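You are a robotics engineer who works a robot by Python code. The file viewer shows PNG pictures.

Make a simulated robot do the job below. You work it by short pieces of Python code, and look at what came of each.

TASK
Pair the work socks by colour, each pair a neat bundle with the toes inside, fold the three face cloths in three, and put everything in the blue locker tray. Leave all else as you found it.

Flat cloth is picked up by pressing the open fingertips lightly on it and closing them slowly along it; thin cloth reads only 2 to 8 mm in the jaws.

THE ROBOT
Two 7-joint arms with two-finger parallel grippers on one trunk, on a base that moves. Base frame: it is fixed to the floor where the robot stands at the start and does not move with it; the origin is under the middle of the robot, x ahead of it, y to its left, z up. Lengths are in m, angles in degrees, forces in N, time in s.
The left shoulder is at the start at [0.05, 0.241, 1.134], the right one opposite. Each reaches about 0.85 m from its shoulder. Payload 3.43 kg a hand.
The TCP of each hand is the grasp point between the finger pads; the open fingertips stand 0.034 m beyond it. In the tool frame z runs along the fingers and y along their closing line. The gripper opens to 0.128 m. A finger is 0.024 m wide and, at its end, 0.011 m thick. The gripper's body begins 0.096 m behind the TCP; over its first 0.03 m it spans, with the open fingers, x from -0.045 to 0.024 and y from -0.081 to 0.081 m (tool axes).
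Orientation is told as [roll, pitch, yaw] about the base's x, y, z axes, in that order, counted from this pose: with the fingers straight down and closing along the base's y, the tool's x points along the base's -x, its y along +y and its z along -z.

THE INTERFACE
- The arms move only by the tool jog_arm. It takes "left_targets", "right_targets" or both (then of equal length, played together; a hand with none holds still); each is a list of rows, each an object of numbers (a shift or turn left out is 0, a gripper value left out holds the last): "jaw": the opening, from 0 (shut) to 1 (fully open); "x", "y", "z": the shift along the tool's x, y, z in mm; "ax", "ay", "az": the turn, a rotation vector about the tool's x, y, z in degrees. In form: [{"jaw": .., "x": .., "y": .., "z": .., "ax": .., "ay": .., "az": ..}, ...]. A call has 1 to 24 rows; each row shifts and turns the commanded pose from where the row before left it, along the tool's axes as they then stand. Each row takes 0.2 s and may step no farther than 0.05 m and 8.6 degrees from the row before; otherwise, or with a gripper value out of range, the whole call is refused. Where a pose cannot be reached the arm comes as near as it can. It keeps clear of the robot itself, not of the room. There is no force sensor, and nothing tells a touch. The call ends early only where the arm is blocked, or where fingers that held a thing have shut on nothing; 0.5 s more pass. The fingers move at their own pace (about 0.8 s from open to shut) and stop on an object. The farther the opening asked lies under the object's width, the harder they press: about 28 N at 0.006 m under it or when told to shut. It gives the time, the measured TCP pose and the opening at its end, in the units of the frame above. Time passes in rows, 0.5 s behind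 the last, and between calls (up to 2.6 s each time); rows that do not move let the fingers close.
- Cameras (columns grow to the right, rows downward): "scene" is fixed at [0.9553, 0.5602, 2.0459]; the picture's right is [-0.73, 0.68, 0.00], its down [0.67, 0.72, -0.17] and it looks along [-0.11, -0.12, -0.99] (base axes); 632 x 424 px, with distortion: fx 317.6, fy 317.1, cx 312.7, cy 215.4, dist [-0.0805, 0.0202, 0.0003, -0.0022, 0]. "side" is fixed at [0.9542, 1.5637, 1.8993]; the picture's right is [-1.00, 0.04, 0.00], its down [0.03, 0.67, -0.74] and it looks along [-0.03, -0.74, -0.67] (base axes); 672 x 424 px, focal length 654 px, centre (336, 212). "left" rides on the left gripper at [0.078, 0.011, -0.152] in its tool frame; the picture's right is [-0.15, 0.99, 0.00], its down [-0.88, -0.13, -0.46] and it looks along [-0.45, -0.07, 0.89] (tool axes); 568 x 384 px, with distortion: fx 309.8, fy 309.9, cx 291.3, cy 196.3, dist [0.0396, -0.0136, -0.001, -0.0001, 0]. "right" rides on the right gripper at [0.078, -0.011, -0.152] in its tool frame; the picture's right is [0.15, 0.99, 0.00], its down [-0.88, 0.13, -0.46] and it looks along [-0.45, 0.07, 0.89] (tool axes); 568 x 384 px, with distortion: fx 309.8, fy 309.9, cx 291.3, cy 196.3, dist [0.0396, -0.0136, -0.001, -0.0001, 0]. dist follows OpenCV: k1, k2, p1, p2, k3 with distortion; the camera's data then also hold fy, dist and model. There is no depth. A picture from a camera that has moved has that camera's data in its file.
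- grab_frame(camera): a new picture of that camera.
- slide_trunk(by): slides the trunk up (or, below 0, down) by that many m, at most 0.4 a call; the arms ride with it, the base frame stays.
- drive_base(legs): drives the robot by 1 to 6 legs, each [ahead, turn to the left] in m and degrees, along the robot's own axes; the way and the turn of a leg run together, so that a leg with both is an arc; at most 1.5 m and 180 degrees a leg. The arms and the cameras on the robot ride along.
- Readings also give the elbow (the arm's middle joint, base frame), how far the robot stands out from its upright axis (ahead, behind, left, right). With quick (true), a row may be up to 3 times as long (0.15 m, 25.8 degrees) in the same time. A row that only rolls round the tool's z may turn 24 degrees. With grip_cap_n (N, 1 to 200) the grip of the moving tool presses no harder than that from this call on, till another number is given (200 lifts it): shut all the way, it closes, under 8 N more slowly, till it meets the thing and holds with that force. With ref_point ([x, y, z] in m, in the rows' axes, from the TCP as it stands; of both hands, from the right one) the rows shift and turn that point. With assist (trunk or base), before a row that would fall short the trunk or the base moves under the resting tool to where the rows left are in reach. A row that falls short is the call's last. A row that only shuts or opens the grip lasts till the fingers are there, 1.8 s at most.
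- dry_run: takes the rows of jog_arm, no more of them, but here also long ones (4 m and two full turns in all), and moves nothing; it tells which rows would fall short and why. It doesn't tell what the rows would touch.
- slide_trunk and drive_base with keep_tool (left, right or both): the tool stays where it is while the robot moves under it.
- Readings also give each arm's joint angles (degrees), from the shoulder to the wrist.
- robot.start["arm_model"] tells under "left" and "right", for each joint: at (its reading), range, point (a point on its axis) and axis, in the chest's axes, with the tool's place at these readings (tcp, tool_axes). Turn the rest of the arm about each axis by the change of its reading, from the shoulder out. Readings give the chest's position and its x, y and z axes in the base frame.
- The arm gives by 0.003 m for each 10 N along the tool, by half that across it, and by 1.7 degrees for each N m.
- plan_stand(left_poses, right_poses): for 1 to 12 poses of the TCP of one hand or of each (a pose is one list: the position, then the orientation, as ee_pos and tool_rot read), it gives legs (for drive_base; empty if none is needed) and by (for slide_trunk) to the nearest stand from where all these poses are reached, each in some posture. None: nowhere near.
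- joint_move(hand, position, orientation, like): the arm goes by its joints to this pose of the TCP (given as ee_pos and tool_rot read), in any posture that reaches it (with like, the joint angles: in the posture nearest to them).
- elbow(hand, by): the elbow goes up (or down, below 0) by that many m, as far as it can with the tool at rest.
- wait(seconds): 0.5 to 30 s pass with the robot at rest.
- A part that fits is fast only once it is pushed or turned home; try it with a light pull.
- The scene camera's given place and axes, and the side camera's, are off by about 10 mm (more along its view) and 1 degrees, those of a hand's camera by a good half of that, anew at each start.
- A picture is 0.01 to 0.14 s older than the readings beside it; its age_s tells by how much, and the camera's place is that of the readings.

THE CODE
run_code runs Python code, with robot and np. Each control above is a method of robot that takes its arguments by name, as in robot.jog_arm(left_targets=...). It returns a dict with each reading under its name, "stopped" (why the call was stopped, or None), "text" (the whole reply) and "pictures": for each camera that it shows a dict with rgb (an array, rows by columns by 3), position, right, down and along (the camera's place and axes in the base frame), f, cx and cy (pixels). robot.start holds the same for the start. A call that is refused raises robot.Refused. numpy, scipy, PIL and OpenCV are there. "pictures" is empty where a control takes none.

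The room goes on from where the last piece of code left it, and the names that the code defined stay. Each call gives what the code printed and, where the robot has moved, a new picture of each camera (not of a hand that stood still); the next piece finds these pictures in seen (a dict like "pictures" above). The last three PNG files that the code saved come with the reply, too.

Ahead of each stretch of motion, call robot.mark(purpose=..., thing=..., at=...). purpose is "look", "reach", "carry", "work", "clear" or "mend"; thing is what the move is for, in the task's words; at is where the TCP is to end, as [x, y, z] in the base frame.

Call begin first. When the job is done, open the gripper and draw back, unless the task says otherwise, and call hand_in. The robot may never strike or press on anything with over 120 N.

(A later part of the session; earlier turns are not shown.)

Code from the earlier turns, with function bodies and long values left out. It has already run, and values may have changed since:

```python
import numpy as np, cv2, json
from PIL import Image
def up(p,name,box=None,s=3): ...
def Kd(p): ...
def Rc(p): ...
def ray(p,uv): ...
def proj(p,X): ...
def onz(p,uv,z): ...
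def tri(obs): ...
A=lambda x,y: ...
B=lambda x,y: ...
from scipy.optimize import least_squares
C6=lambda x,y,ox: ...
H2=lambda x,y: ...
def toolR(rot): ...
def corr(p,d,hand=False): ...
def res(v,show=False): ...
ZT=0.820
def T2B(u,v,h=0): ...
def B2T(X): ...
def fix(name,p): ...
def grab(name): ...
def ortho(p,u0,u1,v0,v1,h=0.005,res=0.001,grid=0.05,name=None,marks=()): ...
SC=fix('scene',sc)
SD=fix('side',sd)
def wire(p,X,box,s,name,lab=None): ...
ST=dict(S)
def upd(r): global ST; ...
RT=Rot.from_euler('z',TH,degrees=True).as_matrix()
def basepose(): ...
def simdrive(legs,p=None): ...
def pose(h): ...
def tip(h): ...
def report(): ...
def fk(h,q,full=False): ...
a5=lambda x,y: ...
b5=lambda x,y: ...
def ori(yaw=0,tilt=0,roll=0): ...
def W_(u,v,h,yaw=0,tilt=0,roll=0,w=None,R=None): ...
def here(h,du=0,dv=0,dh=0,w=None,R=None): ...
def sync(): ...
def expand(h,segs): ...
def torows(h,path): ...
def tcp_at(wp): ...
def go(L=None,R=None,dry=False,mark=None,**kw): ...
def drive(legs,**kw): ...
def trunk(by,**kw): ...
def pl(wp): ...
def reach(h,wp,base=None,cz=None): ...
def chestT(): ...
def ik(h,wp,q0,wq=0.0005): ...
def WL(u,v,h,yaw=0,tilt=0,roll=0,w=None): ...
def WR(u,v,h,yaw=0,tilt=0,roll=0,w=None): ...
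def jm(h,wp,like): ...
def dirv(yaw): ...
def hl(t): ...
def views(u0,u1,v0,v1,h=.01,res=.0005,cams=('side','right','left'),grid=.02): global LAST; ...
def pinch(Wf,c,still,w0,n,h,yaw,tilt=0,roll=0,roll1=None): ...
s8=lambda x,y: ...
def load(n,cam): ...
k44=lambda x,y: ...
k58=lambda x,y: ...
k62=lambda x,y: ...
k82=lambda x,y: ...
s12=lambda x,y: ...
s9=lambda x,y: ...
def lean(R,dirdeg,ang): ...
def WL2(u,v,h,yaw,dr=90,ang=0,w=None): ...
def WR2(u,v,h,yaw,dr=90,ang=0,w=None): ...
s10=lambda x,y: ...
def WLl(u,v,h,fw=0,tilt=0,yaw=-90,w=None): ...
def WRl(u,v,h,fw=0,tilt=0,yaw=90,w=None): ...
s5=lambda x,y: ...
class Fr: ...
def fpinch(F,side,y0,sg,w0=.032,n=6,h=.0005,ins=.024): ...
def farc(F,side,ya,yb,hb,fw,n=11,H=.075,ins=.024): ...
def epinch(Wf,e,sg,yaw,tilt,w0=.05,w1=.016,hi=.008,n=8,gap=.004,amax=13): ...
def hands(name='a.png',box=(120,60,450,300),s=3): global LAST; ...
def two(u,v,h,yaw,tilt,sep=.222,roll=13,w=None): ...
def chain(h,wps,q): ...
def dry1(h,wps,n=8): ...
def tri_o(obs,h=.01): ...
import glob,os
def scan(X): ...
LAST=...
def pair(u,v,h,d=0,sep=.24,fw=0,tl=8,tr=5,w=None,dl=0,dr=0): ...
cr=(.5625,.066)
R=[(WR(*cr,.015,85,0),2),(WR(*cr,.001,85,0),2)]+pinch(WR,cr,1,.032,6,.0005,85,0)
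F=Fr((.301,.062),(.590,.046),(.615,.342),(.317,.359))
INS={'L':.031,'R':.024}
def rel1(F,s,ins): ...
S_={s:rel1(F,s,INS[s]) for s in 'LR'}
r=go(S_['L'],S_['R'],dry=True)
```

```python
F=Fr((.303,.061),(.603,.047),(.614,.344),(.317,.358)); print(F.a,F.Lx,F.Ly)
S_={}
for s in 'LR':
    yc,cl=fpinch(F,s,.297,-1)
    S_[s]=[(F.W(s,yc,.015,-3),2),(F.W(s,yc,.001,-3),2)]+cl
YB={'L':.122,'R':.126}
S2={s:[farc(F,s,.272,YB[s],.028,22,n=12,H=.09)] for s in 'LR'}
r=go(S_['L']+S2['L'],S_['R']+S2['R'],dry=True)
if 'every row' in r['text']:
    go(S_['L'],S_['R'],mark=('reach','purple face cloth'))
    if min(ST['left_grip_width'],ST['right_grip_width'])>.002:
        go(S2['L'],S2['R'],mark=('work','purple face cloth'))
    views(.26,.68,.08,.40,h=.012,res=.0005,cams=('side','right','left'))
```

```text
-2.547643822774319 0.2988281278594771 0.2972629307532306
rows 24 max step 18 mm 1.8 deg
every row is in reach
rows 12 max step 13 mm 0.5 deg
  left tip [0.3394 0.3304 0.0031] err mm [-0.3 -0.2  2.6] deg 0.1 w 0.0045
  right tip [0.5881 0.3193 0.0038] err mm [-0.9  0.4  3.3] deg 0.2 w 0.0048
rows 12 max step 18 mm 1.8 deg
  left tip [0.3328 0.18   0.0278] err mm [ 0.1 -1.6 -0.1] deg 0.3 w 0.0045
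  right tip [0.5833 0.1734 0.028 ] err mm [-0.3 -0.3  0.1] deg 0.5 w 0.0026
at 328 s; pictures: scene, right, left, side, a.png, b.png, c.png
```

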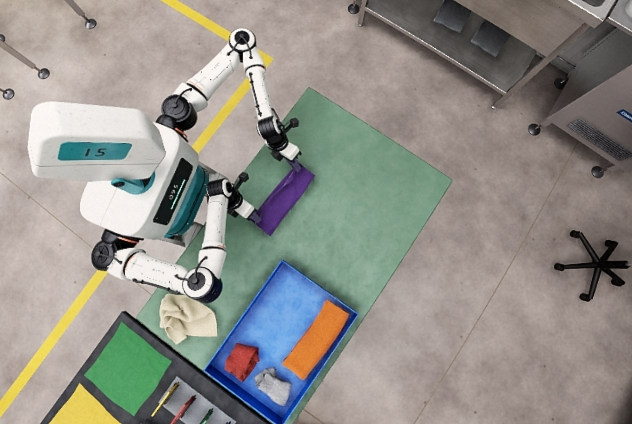

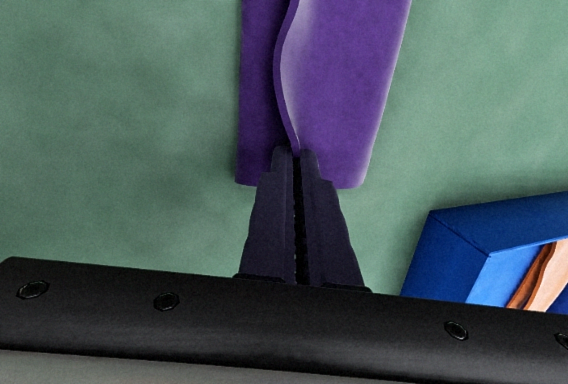

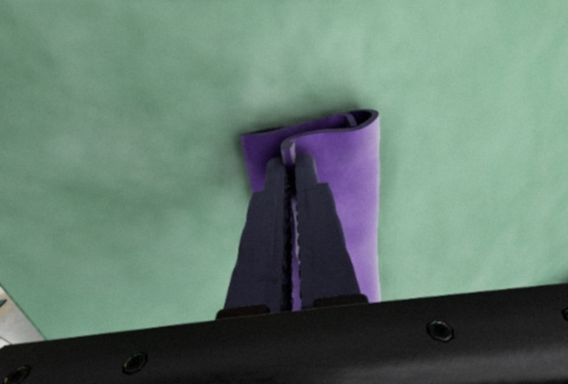

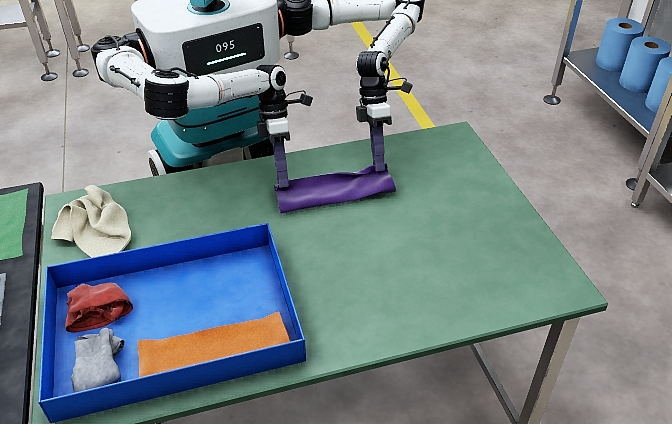

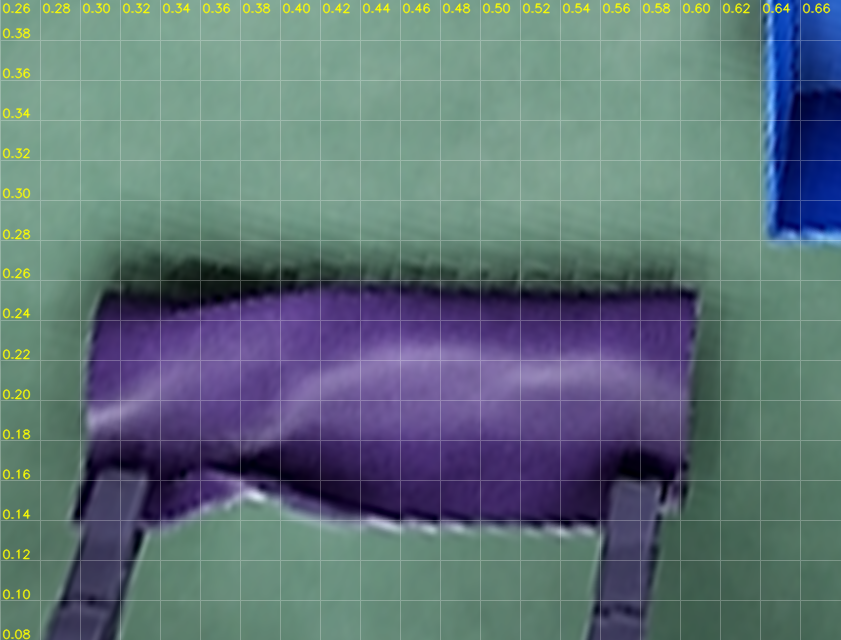

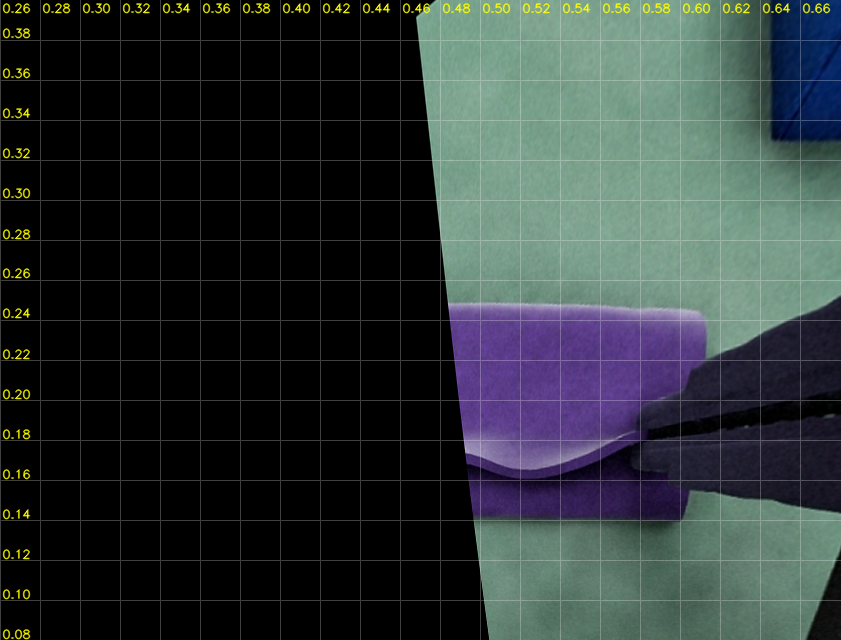

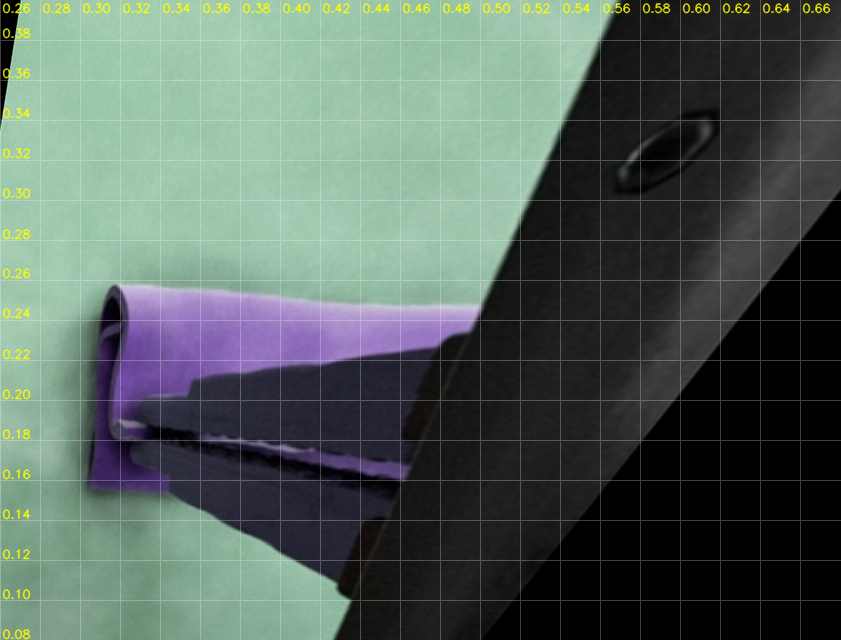

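```python
def rel2(F,s,yb):
    return [(F.W(s,yb-.015,.028,22,w=.034),4),(None,1),(F.W(s,yb-.042,.034,20),2),(F.W(s,yb-.042,.07,15),2)]
L=rel2(F,'L',YB['L'])+[(WL(.330,.206,.055,-2.5,12,-6,w=.05),11,[(.33,.17,.09)])]
R=rel2(F,'R',YB['R'])+[(WR(.588,.193,.055,-2.5,12,6,w=.05),11,[(.585,.16,.09)])]
r=go(L,R,dry=True)
if 'every row' in r['text']:
    go(L,R,mark=('reach','purple face cloth'))
    views(.28,.66,.10,.30,h=.010,res=.0004,cams=('side','right','left'))
```

```text
rows 20 max step 19 mm 8.2 deg
every row is in reach
rows 20 max step 19 mm 8.2 deg
  left tip [0.3292 0.2044 0.0545] err mm [-0.7 -1.5 -0.5] deg 0.4 w 0.0483
  right tip [0.5874 0.192  0.0545] err mm [-0.7 -1.  -0.5] deg 0.1 w 0.0486
at 333 s; pictures: scene, right, left, side, a.png, b.png, c.png
```

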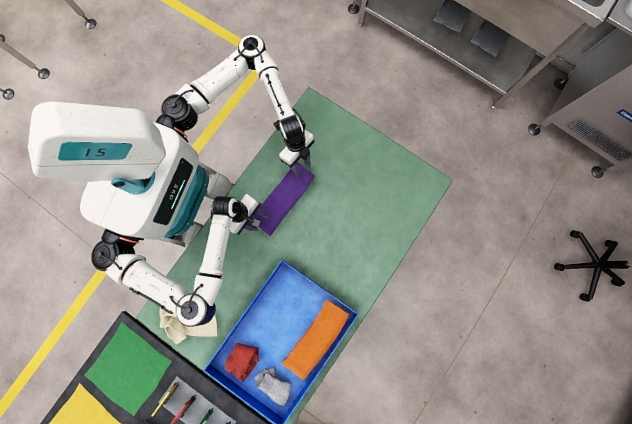

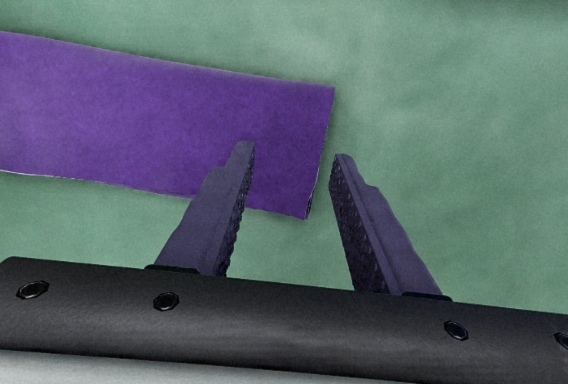

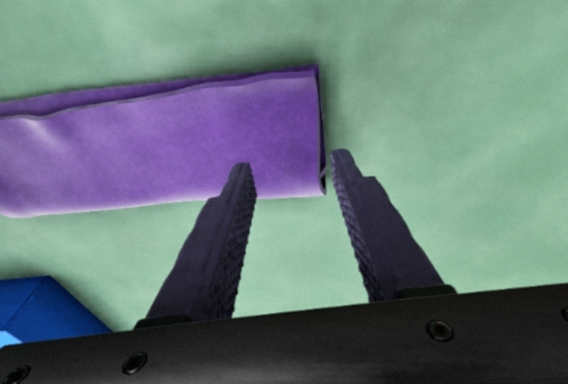

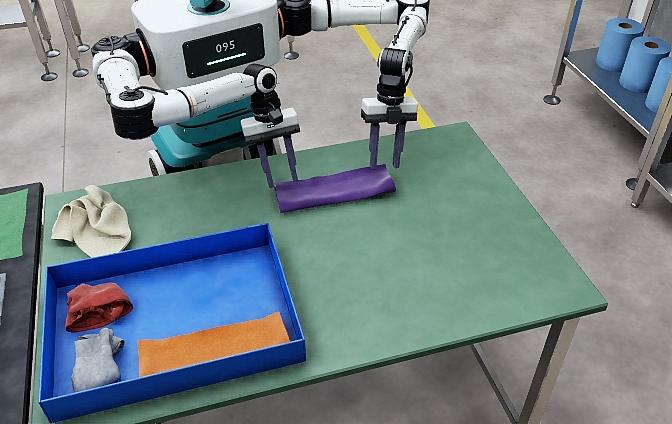

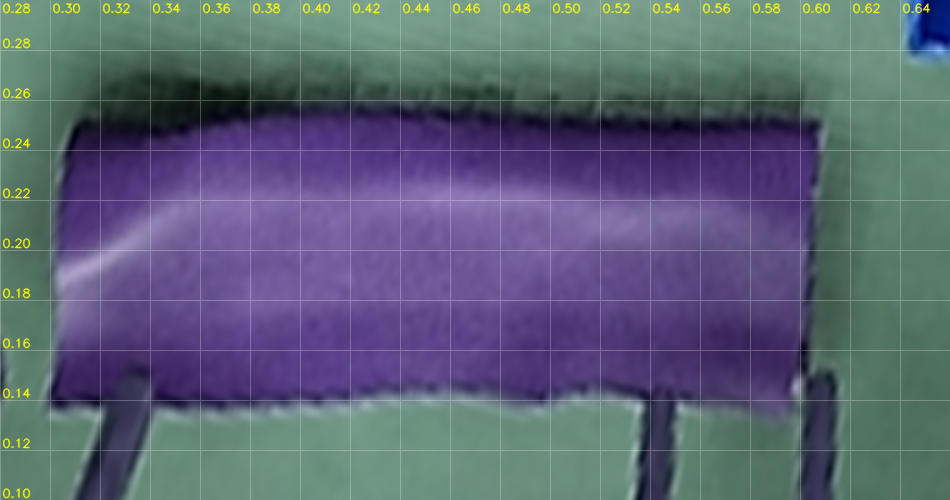

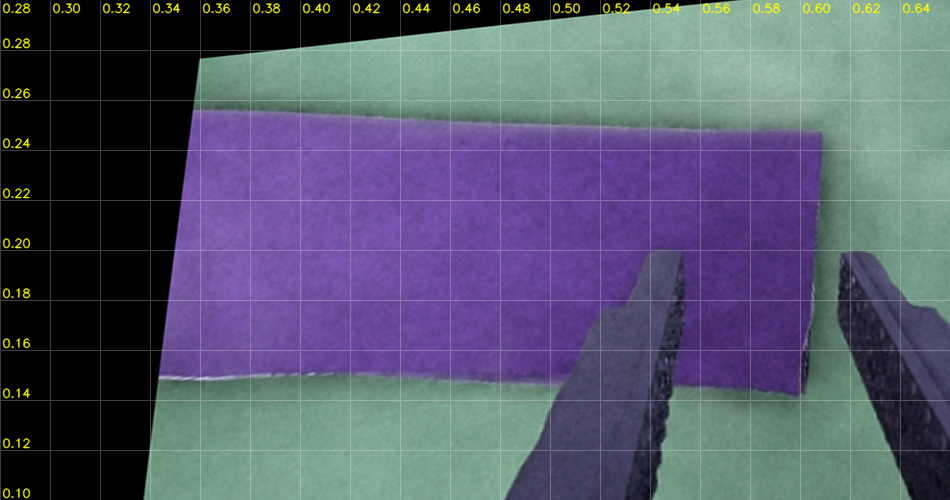

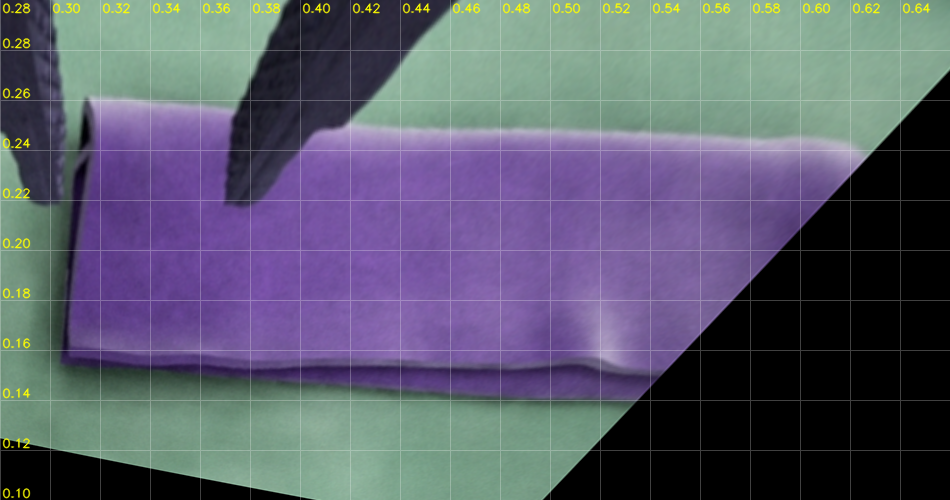

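```python
aL,cL,PiL=epinch(WL,(.307,.204),1,-2.5,12)
aR,cR,PiR=epinch(WR,(.606,.193),-1,-2.5,12)
r=go(aL+cL,aR+cR,dry=True)
if 'every row' in r['text']:
    go(aL+cL,aR+cR,mark=('reach','purple face cloth'))
    hands(); up(LAST['side'],'b.png',(230,120,440,250),5)
```

```text
rows 15 max step 11 mm 1.9 deg
every row is in reach
rows 15 max step 11 mm 1.9 deg
  left tip [0.3439 0.2014 0.0093] err mm [-1.1 -1.1  2.2] deg 0.3 w 0.0109
  right tip [0.5674 0.1936 0.0094] err mm [-0.7 -1.   2.3] deg 0.0 w 0.0131
at 337 s; pictures: scene, right, left, side, a.png, b.png
```

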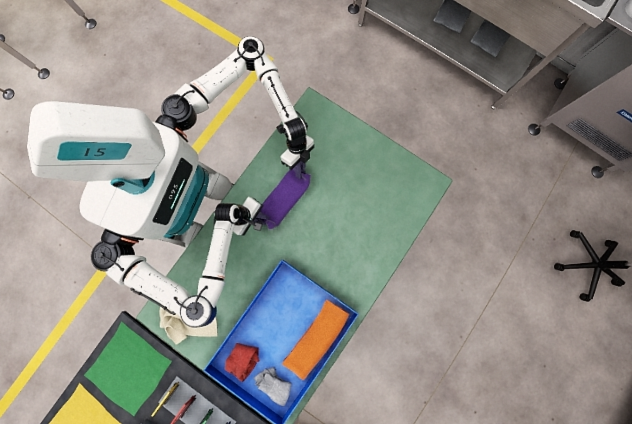

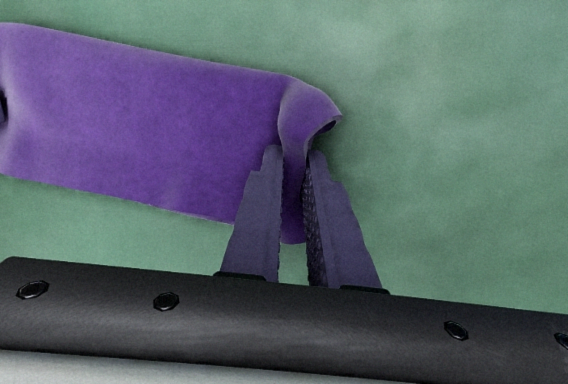

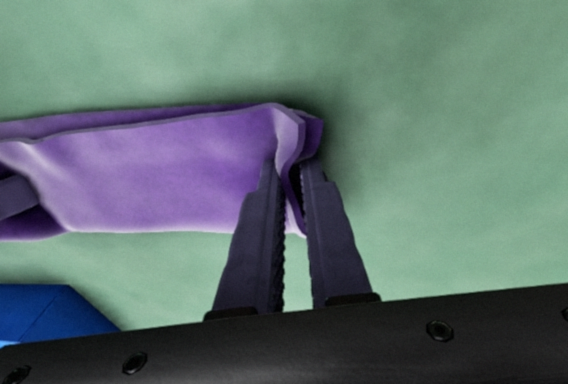

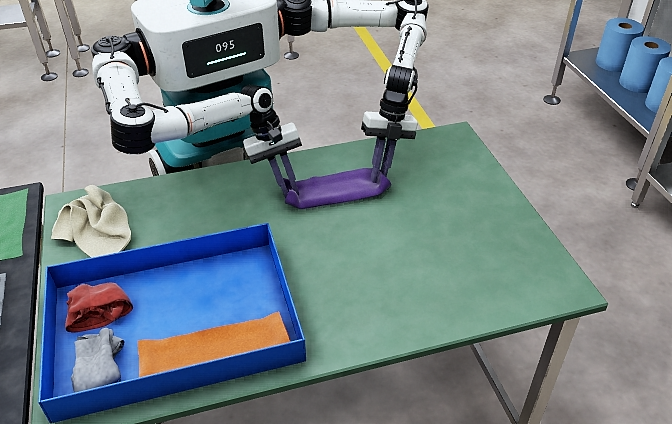

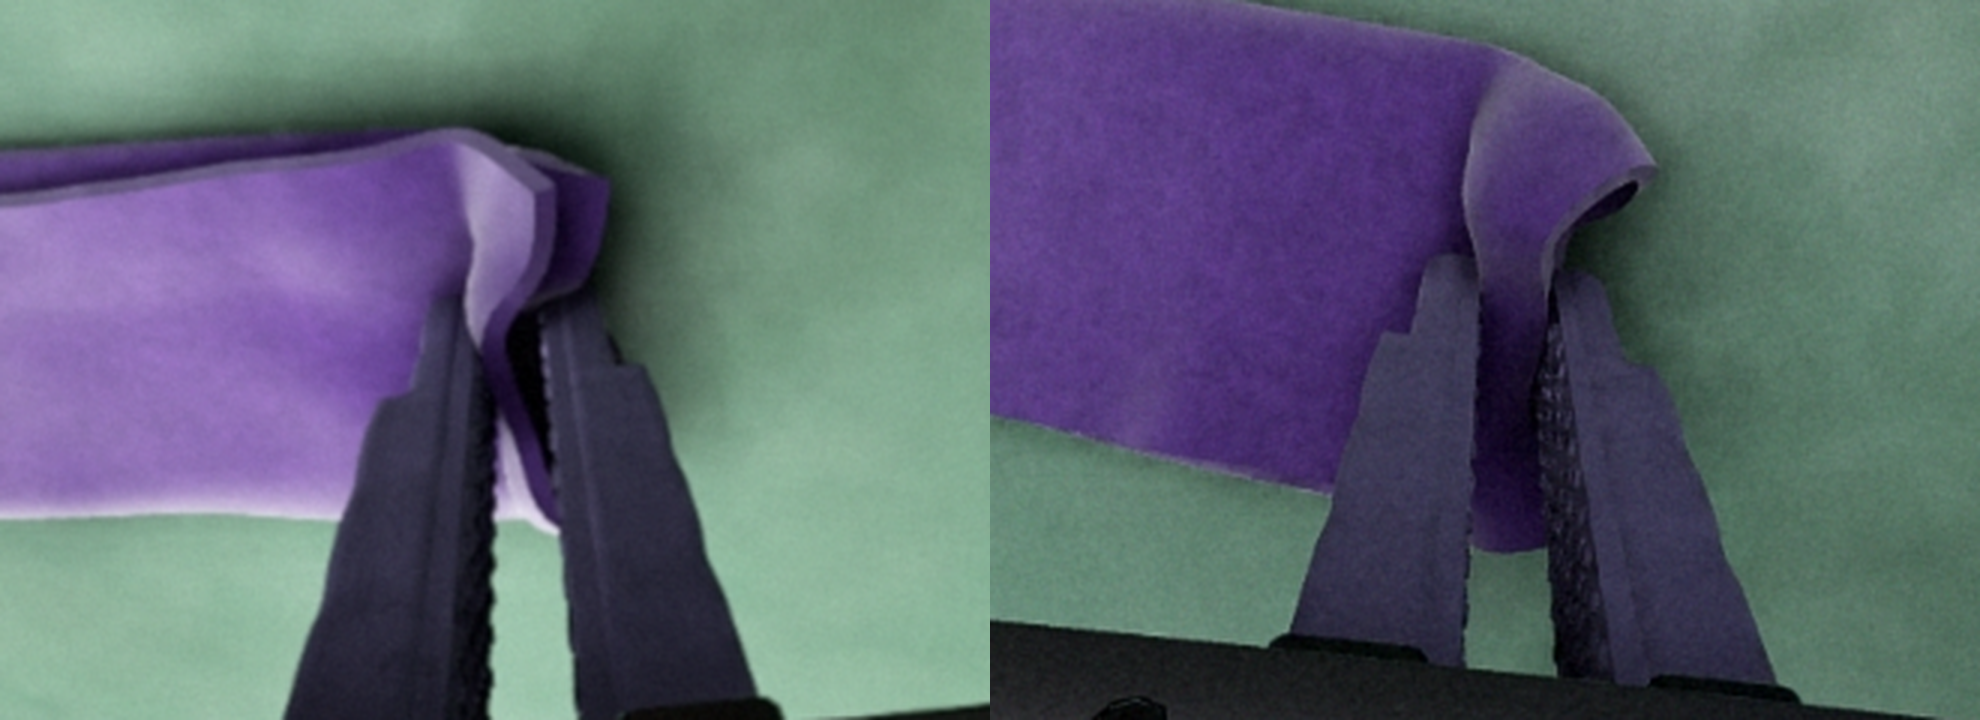

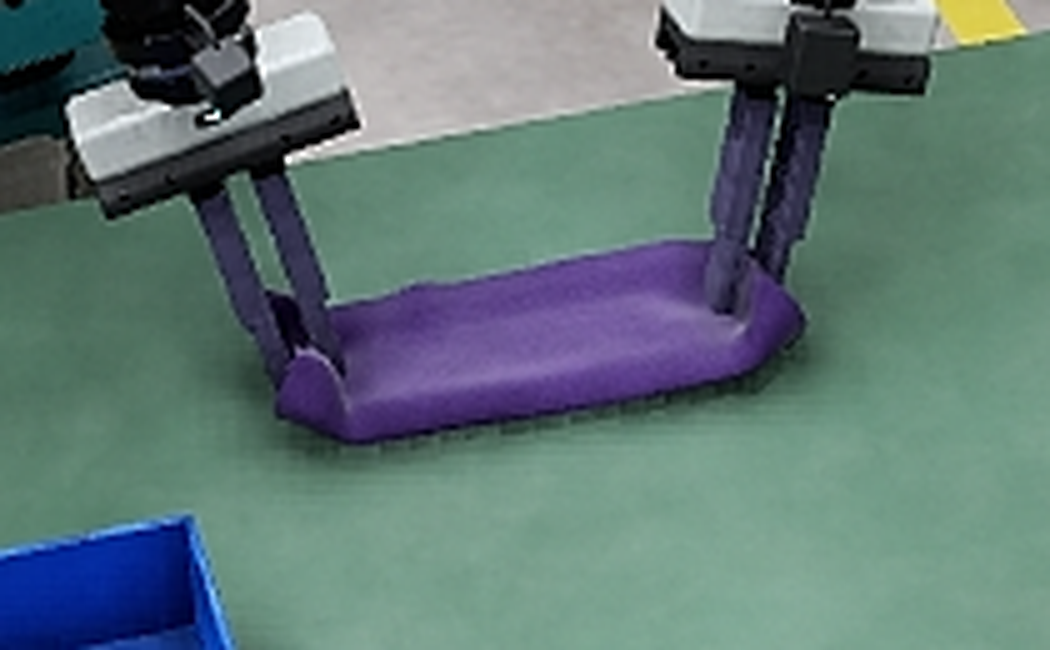

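```python
fs=sorted(glob.glob('pics/*_side.json')); print(fs[-30:])
up(load(259,'side') if os.path.exists('pics/259_side.json') else LAST['side'],'a.png',(120,40,320,200),6)
up(LAST['side'],'b.png',(120,40,320,200),6)
```

```text
['pics/258_side.json', 'pics/263_side.json', 'pics/268_side.json', 'pics/273_side.json', 'pics/274_side.json', 'pics/279_side.json', 'pics/280_side.json', 'pics/285_side.json', 'pics/287_side.json', 'pics/289_side.json', 'pics/293_side.json', 'pics/295_side.json', 'pics/297_side.json', 'pics/302_side.json', 'pics/304_side.json', 'pics/305_side.json', 'pics/310_side.json', 'pics/313_side.json', 'pics/318_side.json', 'pics/319_side.json', 'pics/322_side.json', 'pics/325_side.json', 'pics/328_side.json', 'pics/331_side.json', 'pics/335_side.json', 'pics/338_side.json', 'pics/341_side.json', 'pics/344_side.json', 'pics/349_side.json', 'pics/350_side.json']
at 337 s; pictures: a.png, b.png
```

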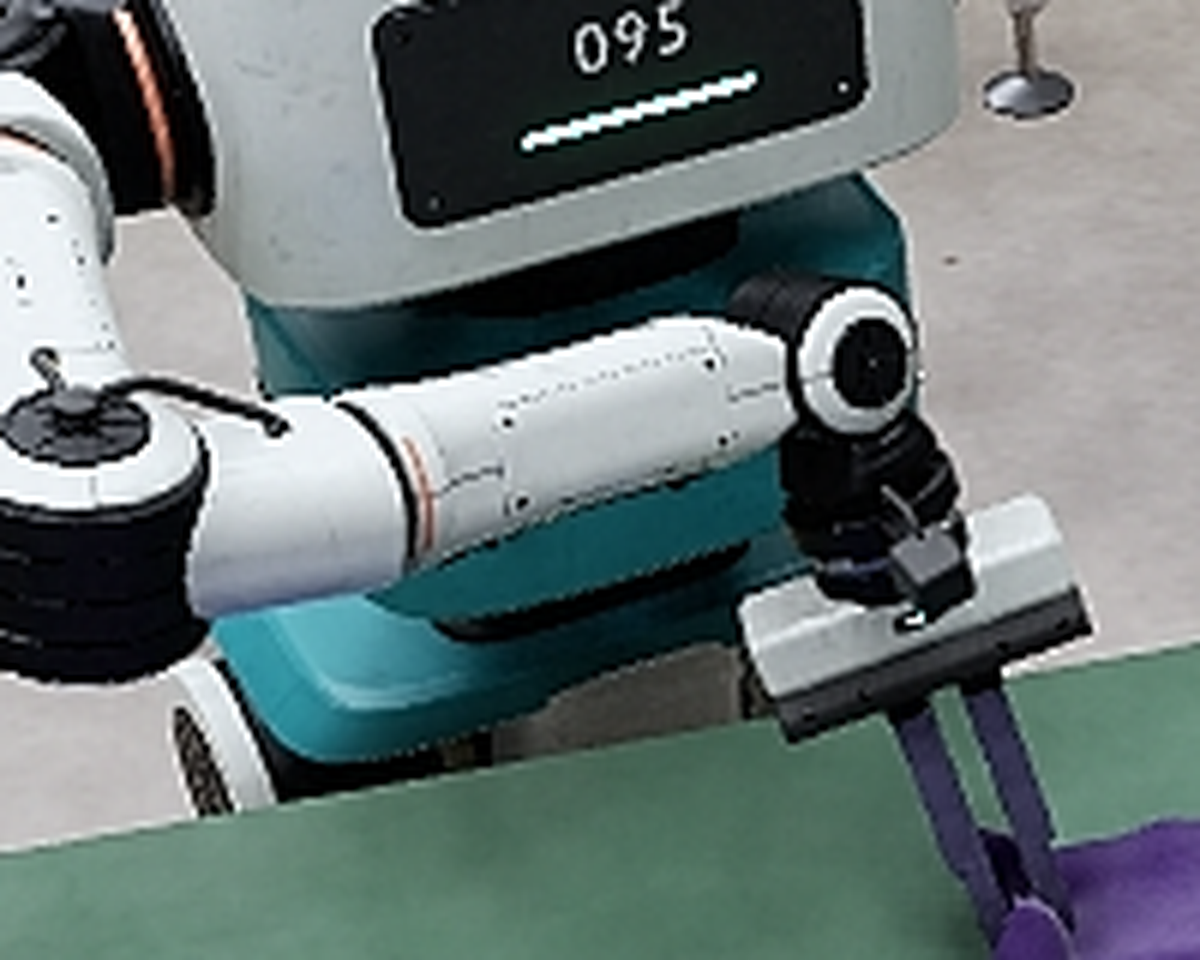

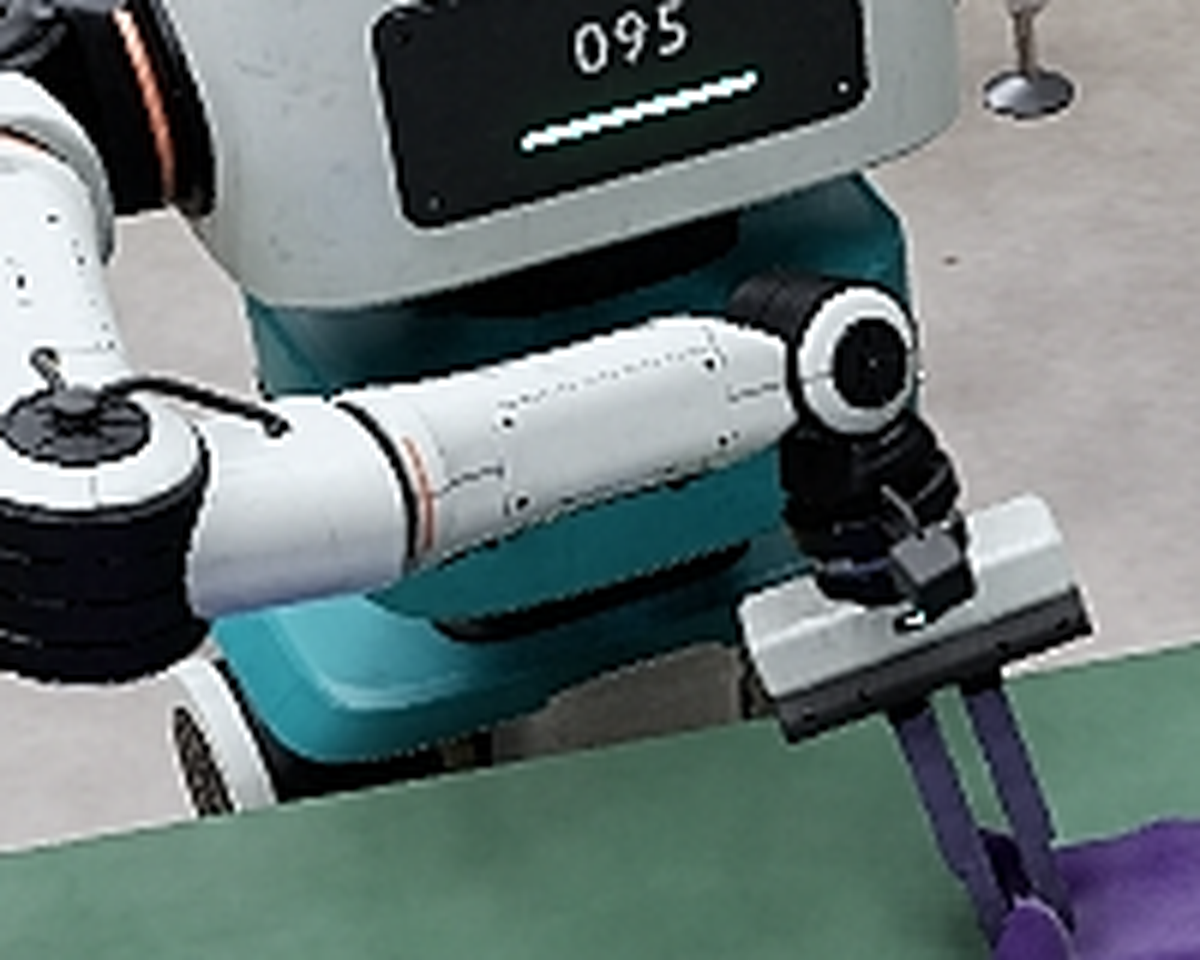

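```python
p87=load(258,'side'); up(p87,'a.png',(120,40,320,200),6)
p104=load(297,'side'); up(p104,'b.png',(120,40,320,200),6)
ims=[]
for n in (313,318,319,322,325,312,317,316,320,321,323,324):
    if os.path.exists(f'pics/{n:03d}_right.png'): print(n,B2T(load(n,'right')['position']))
```

```text
313 [0.5066 0.0474 0.2222]
319 [0.4888 0.071  0.1922]
325 [0.509  0.2671 0.1961]
317 [0.4888 0.071  0.1922]
323 [0.509  0.2671 0.1961]
at 337 s; pictures: a.png, b.png
```

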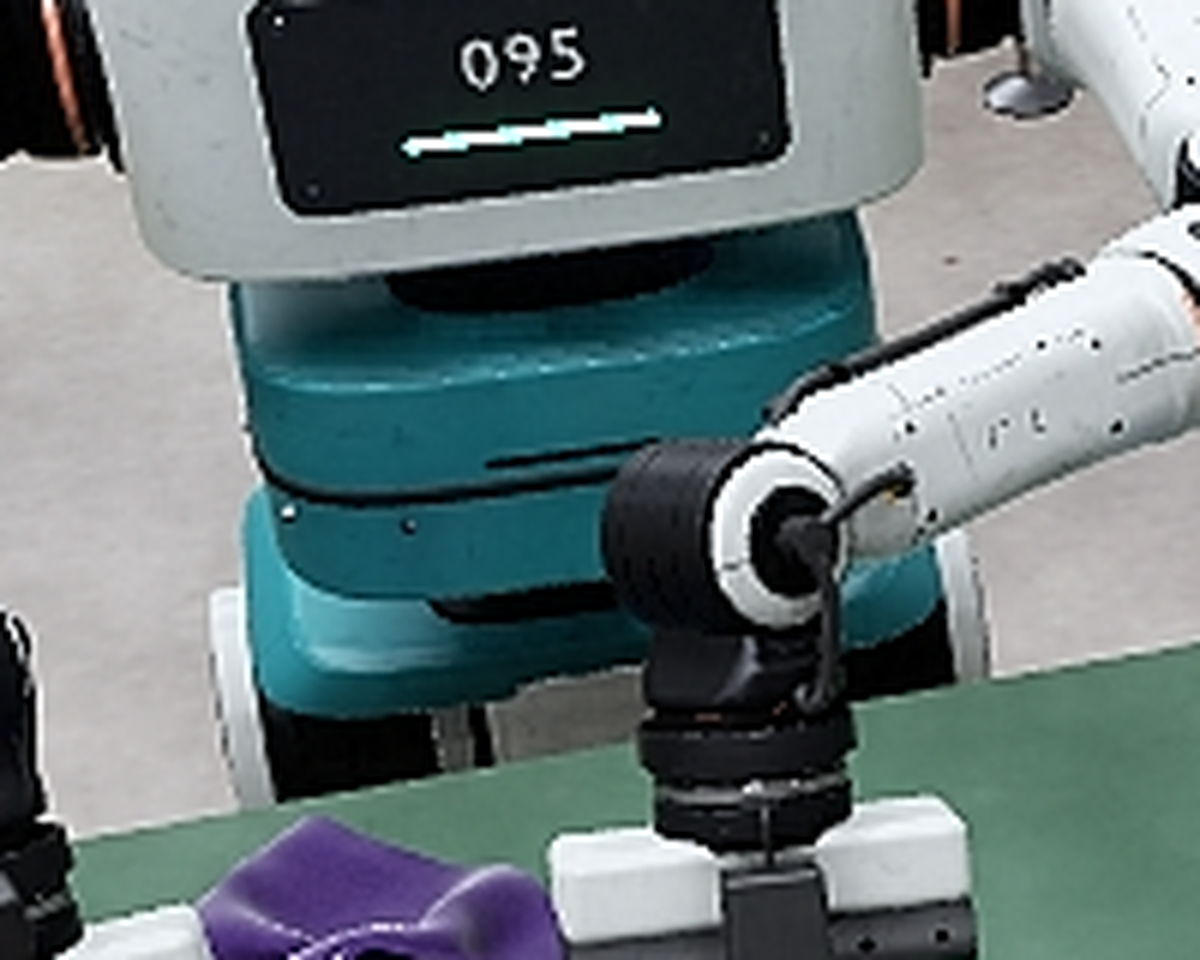

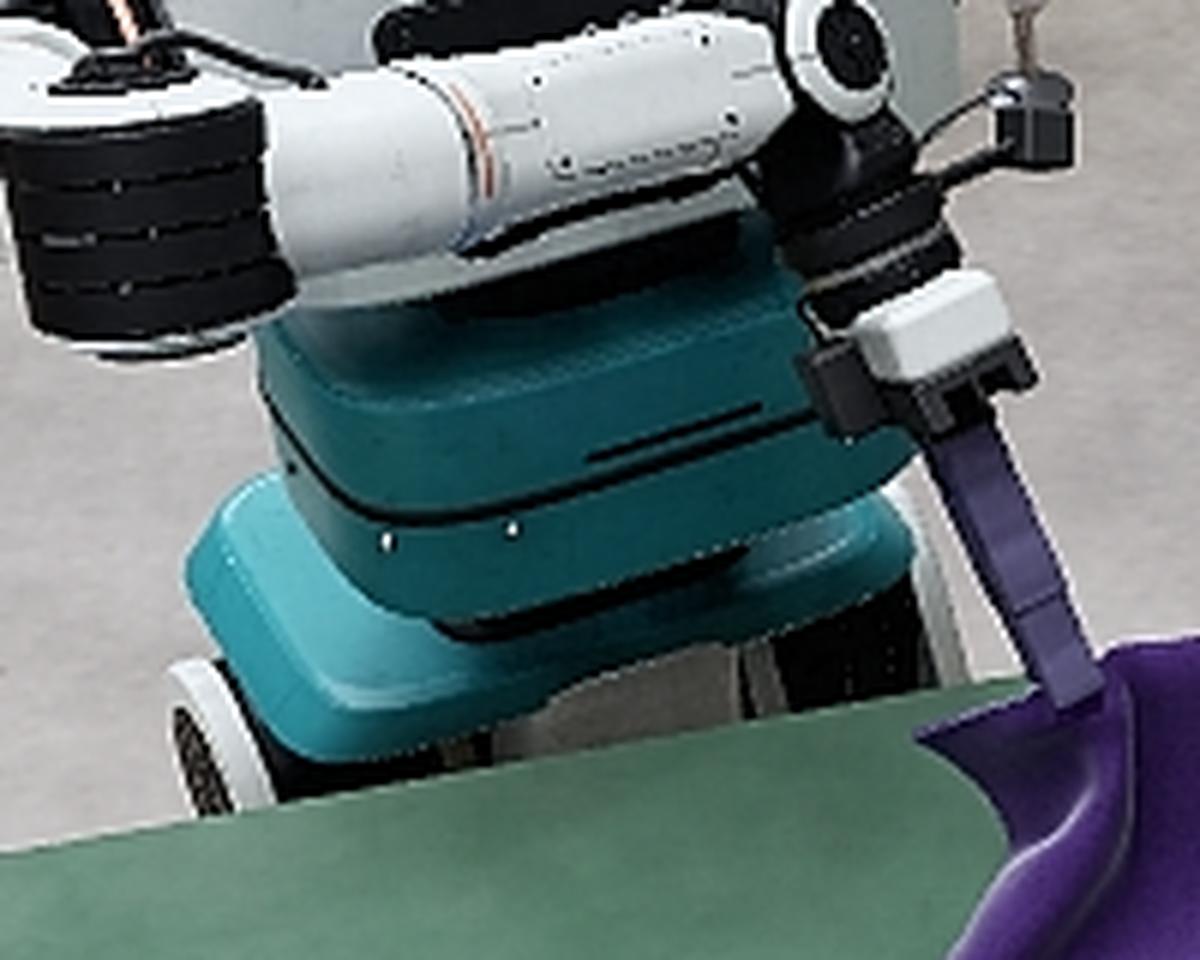

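```python
def robpt(obs):
    def f(x):
        r=[]
        for p,hd,uv in obs:
            c=np.array([.702,-.1625])+x[0]*dirv(hd)+x[1]*dirv(hd+90); r+=list(proj(p,T2B(*c,x[2]))[0]-(np.array([120,40])+np.array(uv)/6-.42))
        return r
    s=least_squares(f,[.1,0,0]); return s.x.round(3),np.round(s.fun,1)
print('bolt1',robpt([(p87,87,(289,513)),(p104,104.08,(388,541))]))
print('bolt2',robpt([(p87,87,(409,526)),(p104,104.08,(513,529))]))
print('slit',robpt([(p87,87,(487,466)),(p104,104.08,(587,461))]))
print('notch',robpt([(p87,87,(516,690)),(p104,104.08,(548,700))]))
for a in (.13,.15,.17):
    c=B2T(p87['position']); d=RT.T@ray(p87,(120+430/6,40+597/6))[0]; n=np.r_[dirv(87),0]; t=(a-(c-[.702,-.1625,0])@n)/(d@n); print(a,(c+t*d).round(3))
```

```text
bolt1 (array([ 0.119, -0.126,  0.11 ]), array([-0. , -0.1,  0. ,  0.1]))
bolt2 (array([ 0.137, -0.076,  0.108]), array([-0. , -0.4,  0.1,  0.4]))
slit (array([ 0.137, -0.039,  0.133]), array([ 0.,  0., -0., -0.]))
notch (array([ 0.042, -0.045, -0.056]), array([ 0.,  0., -0., -0.]))
0.13 [ 0.781 -0.036  0.063]
0.15 [ 0.781 -0.016  0.077]
0.17 [0.781 0.004 0.091]
at 337 s; pictures: none, as the robot has not moved
```

```python
up(SC,'a.png',s=2); up(SD,'b.png',s=2)
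print(robot.start['stands out'])
im=np.hstack([load(n,c)['rgb'] for n,c in ((313,'right'),(317,'right'))]); im2=np.hstack([load(n,c)['rgb'] for n,c in ((111,'right'),(261,'right'))])
Image.fromarray(np.vstack([im,im2])).save('c.png')
```

```text
[0.42, 0.28, 0.61, 0.3]
at 337 s; pictures: a.png, b.png, c.png
```

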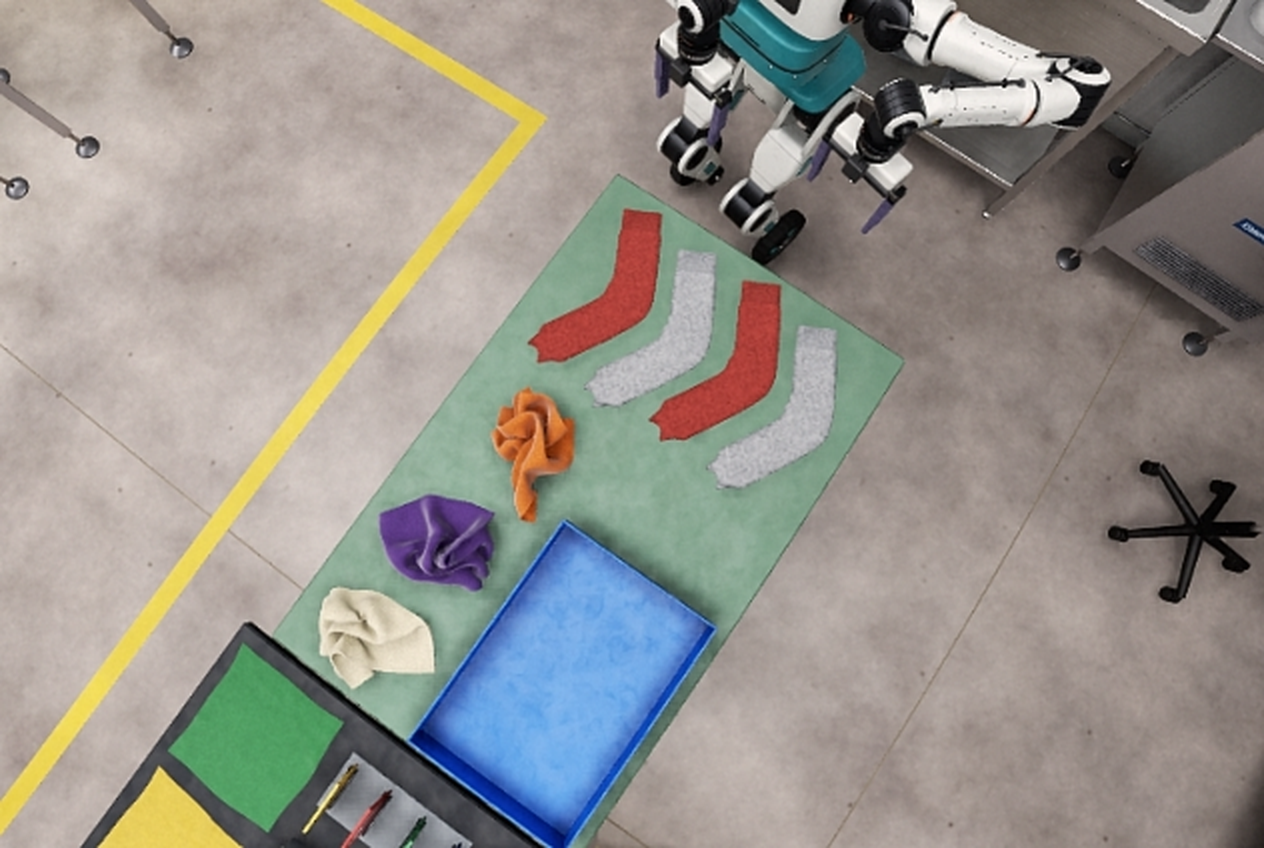

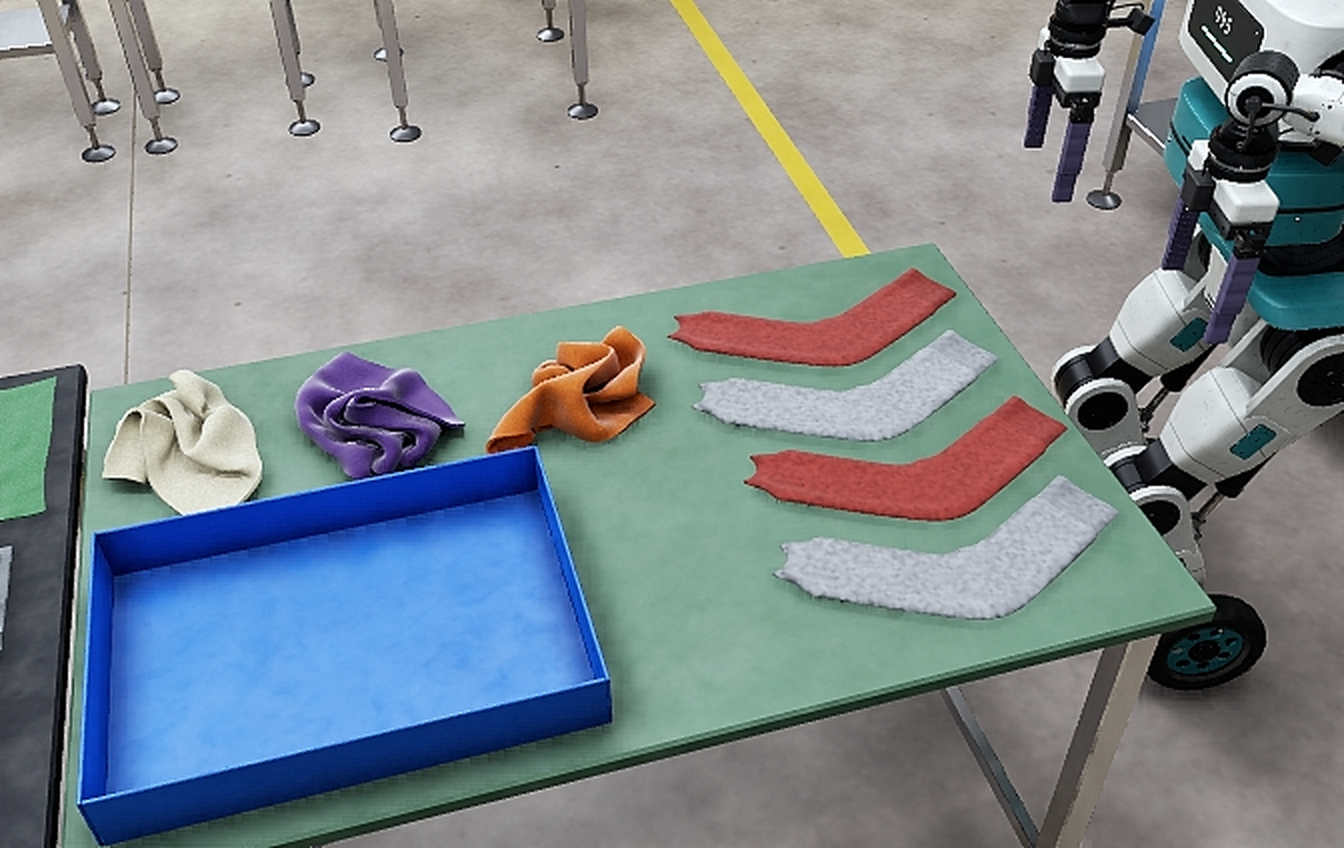

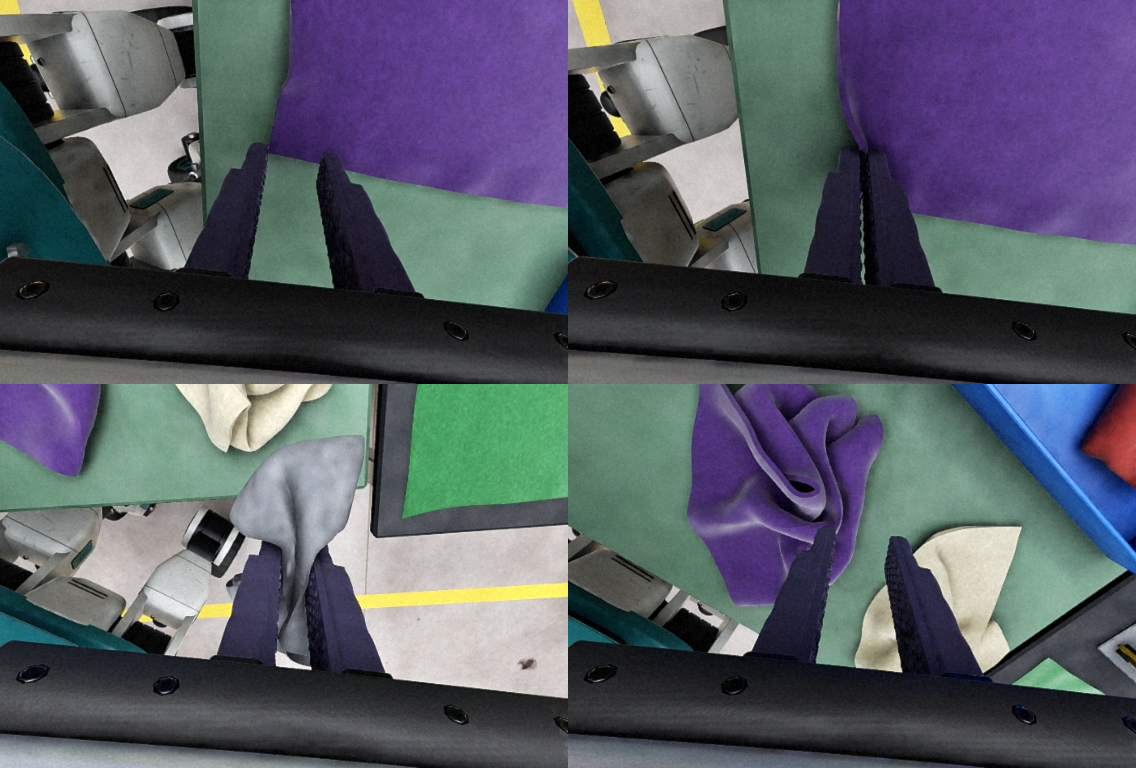

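```python
print(tri([(SD,(1158/2,512/2)),(SC,(764/2,220/2))]))
print(tri([(SD,(1102/2,412/2)),(SC,(697/2,158/2))]))
for px in ((1103,648),(1128,643),(1160,636)):
    print(B2T(onz(SD,(px[0]/2,px[1]/2),ZT-.07)[0] if np.ndim(onz(SD,(px[0]/2,px[1]/2),ZT-.07))>1 else onz(SD,(px[0]/2,px[1]/2),ZT-.07)))
p=load(111,'right'); print(B2T(p['position']))
ortho(p,.85,1.35,-.2,.2,h=.01,res=.0005,grid=.02,name='a.png')
up(p,'b.png',(130,0,330,110),5)
```

```text
(array([0.1274, 0.1984, 0.4443]), [array([-0.9,  0.3]), array([ 0.4, -0.3])])
(array([ 0.1211, -0.0736,  0.4118]), [array([ 0.2, -0.1]), array([-0.1,  0.1])])
[ 0.0981  0.6861 -0.07  ]
[ 0.068   0.6874 -0.07  ]
[ 0.0289  0.6884 -0.07  ]
[1.0882 0.0797 0.3586]
at 337 s; pictures: a.png, b.png
```

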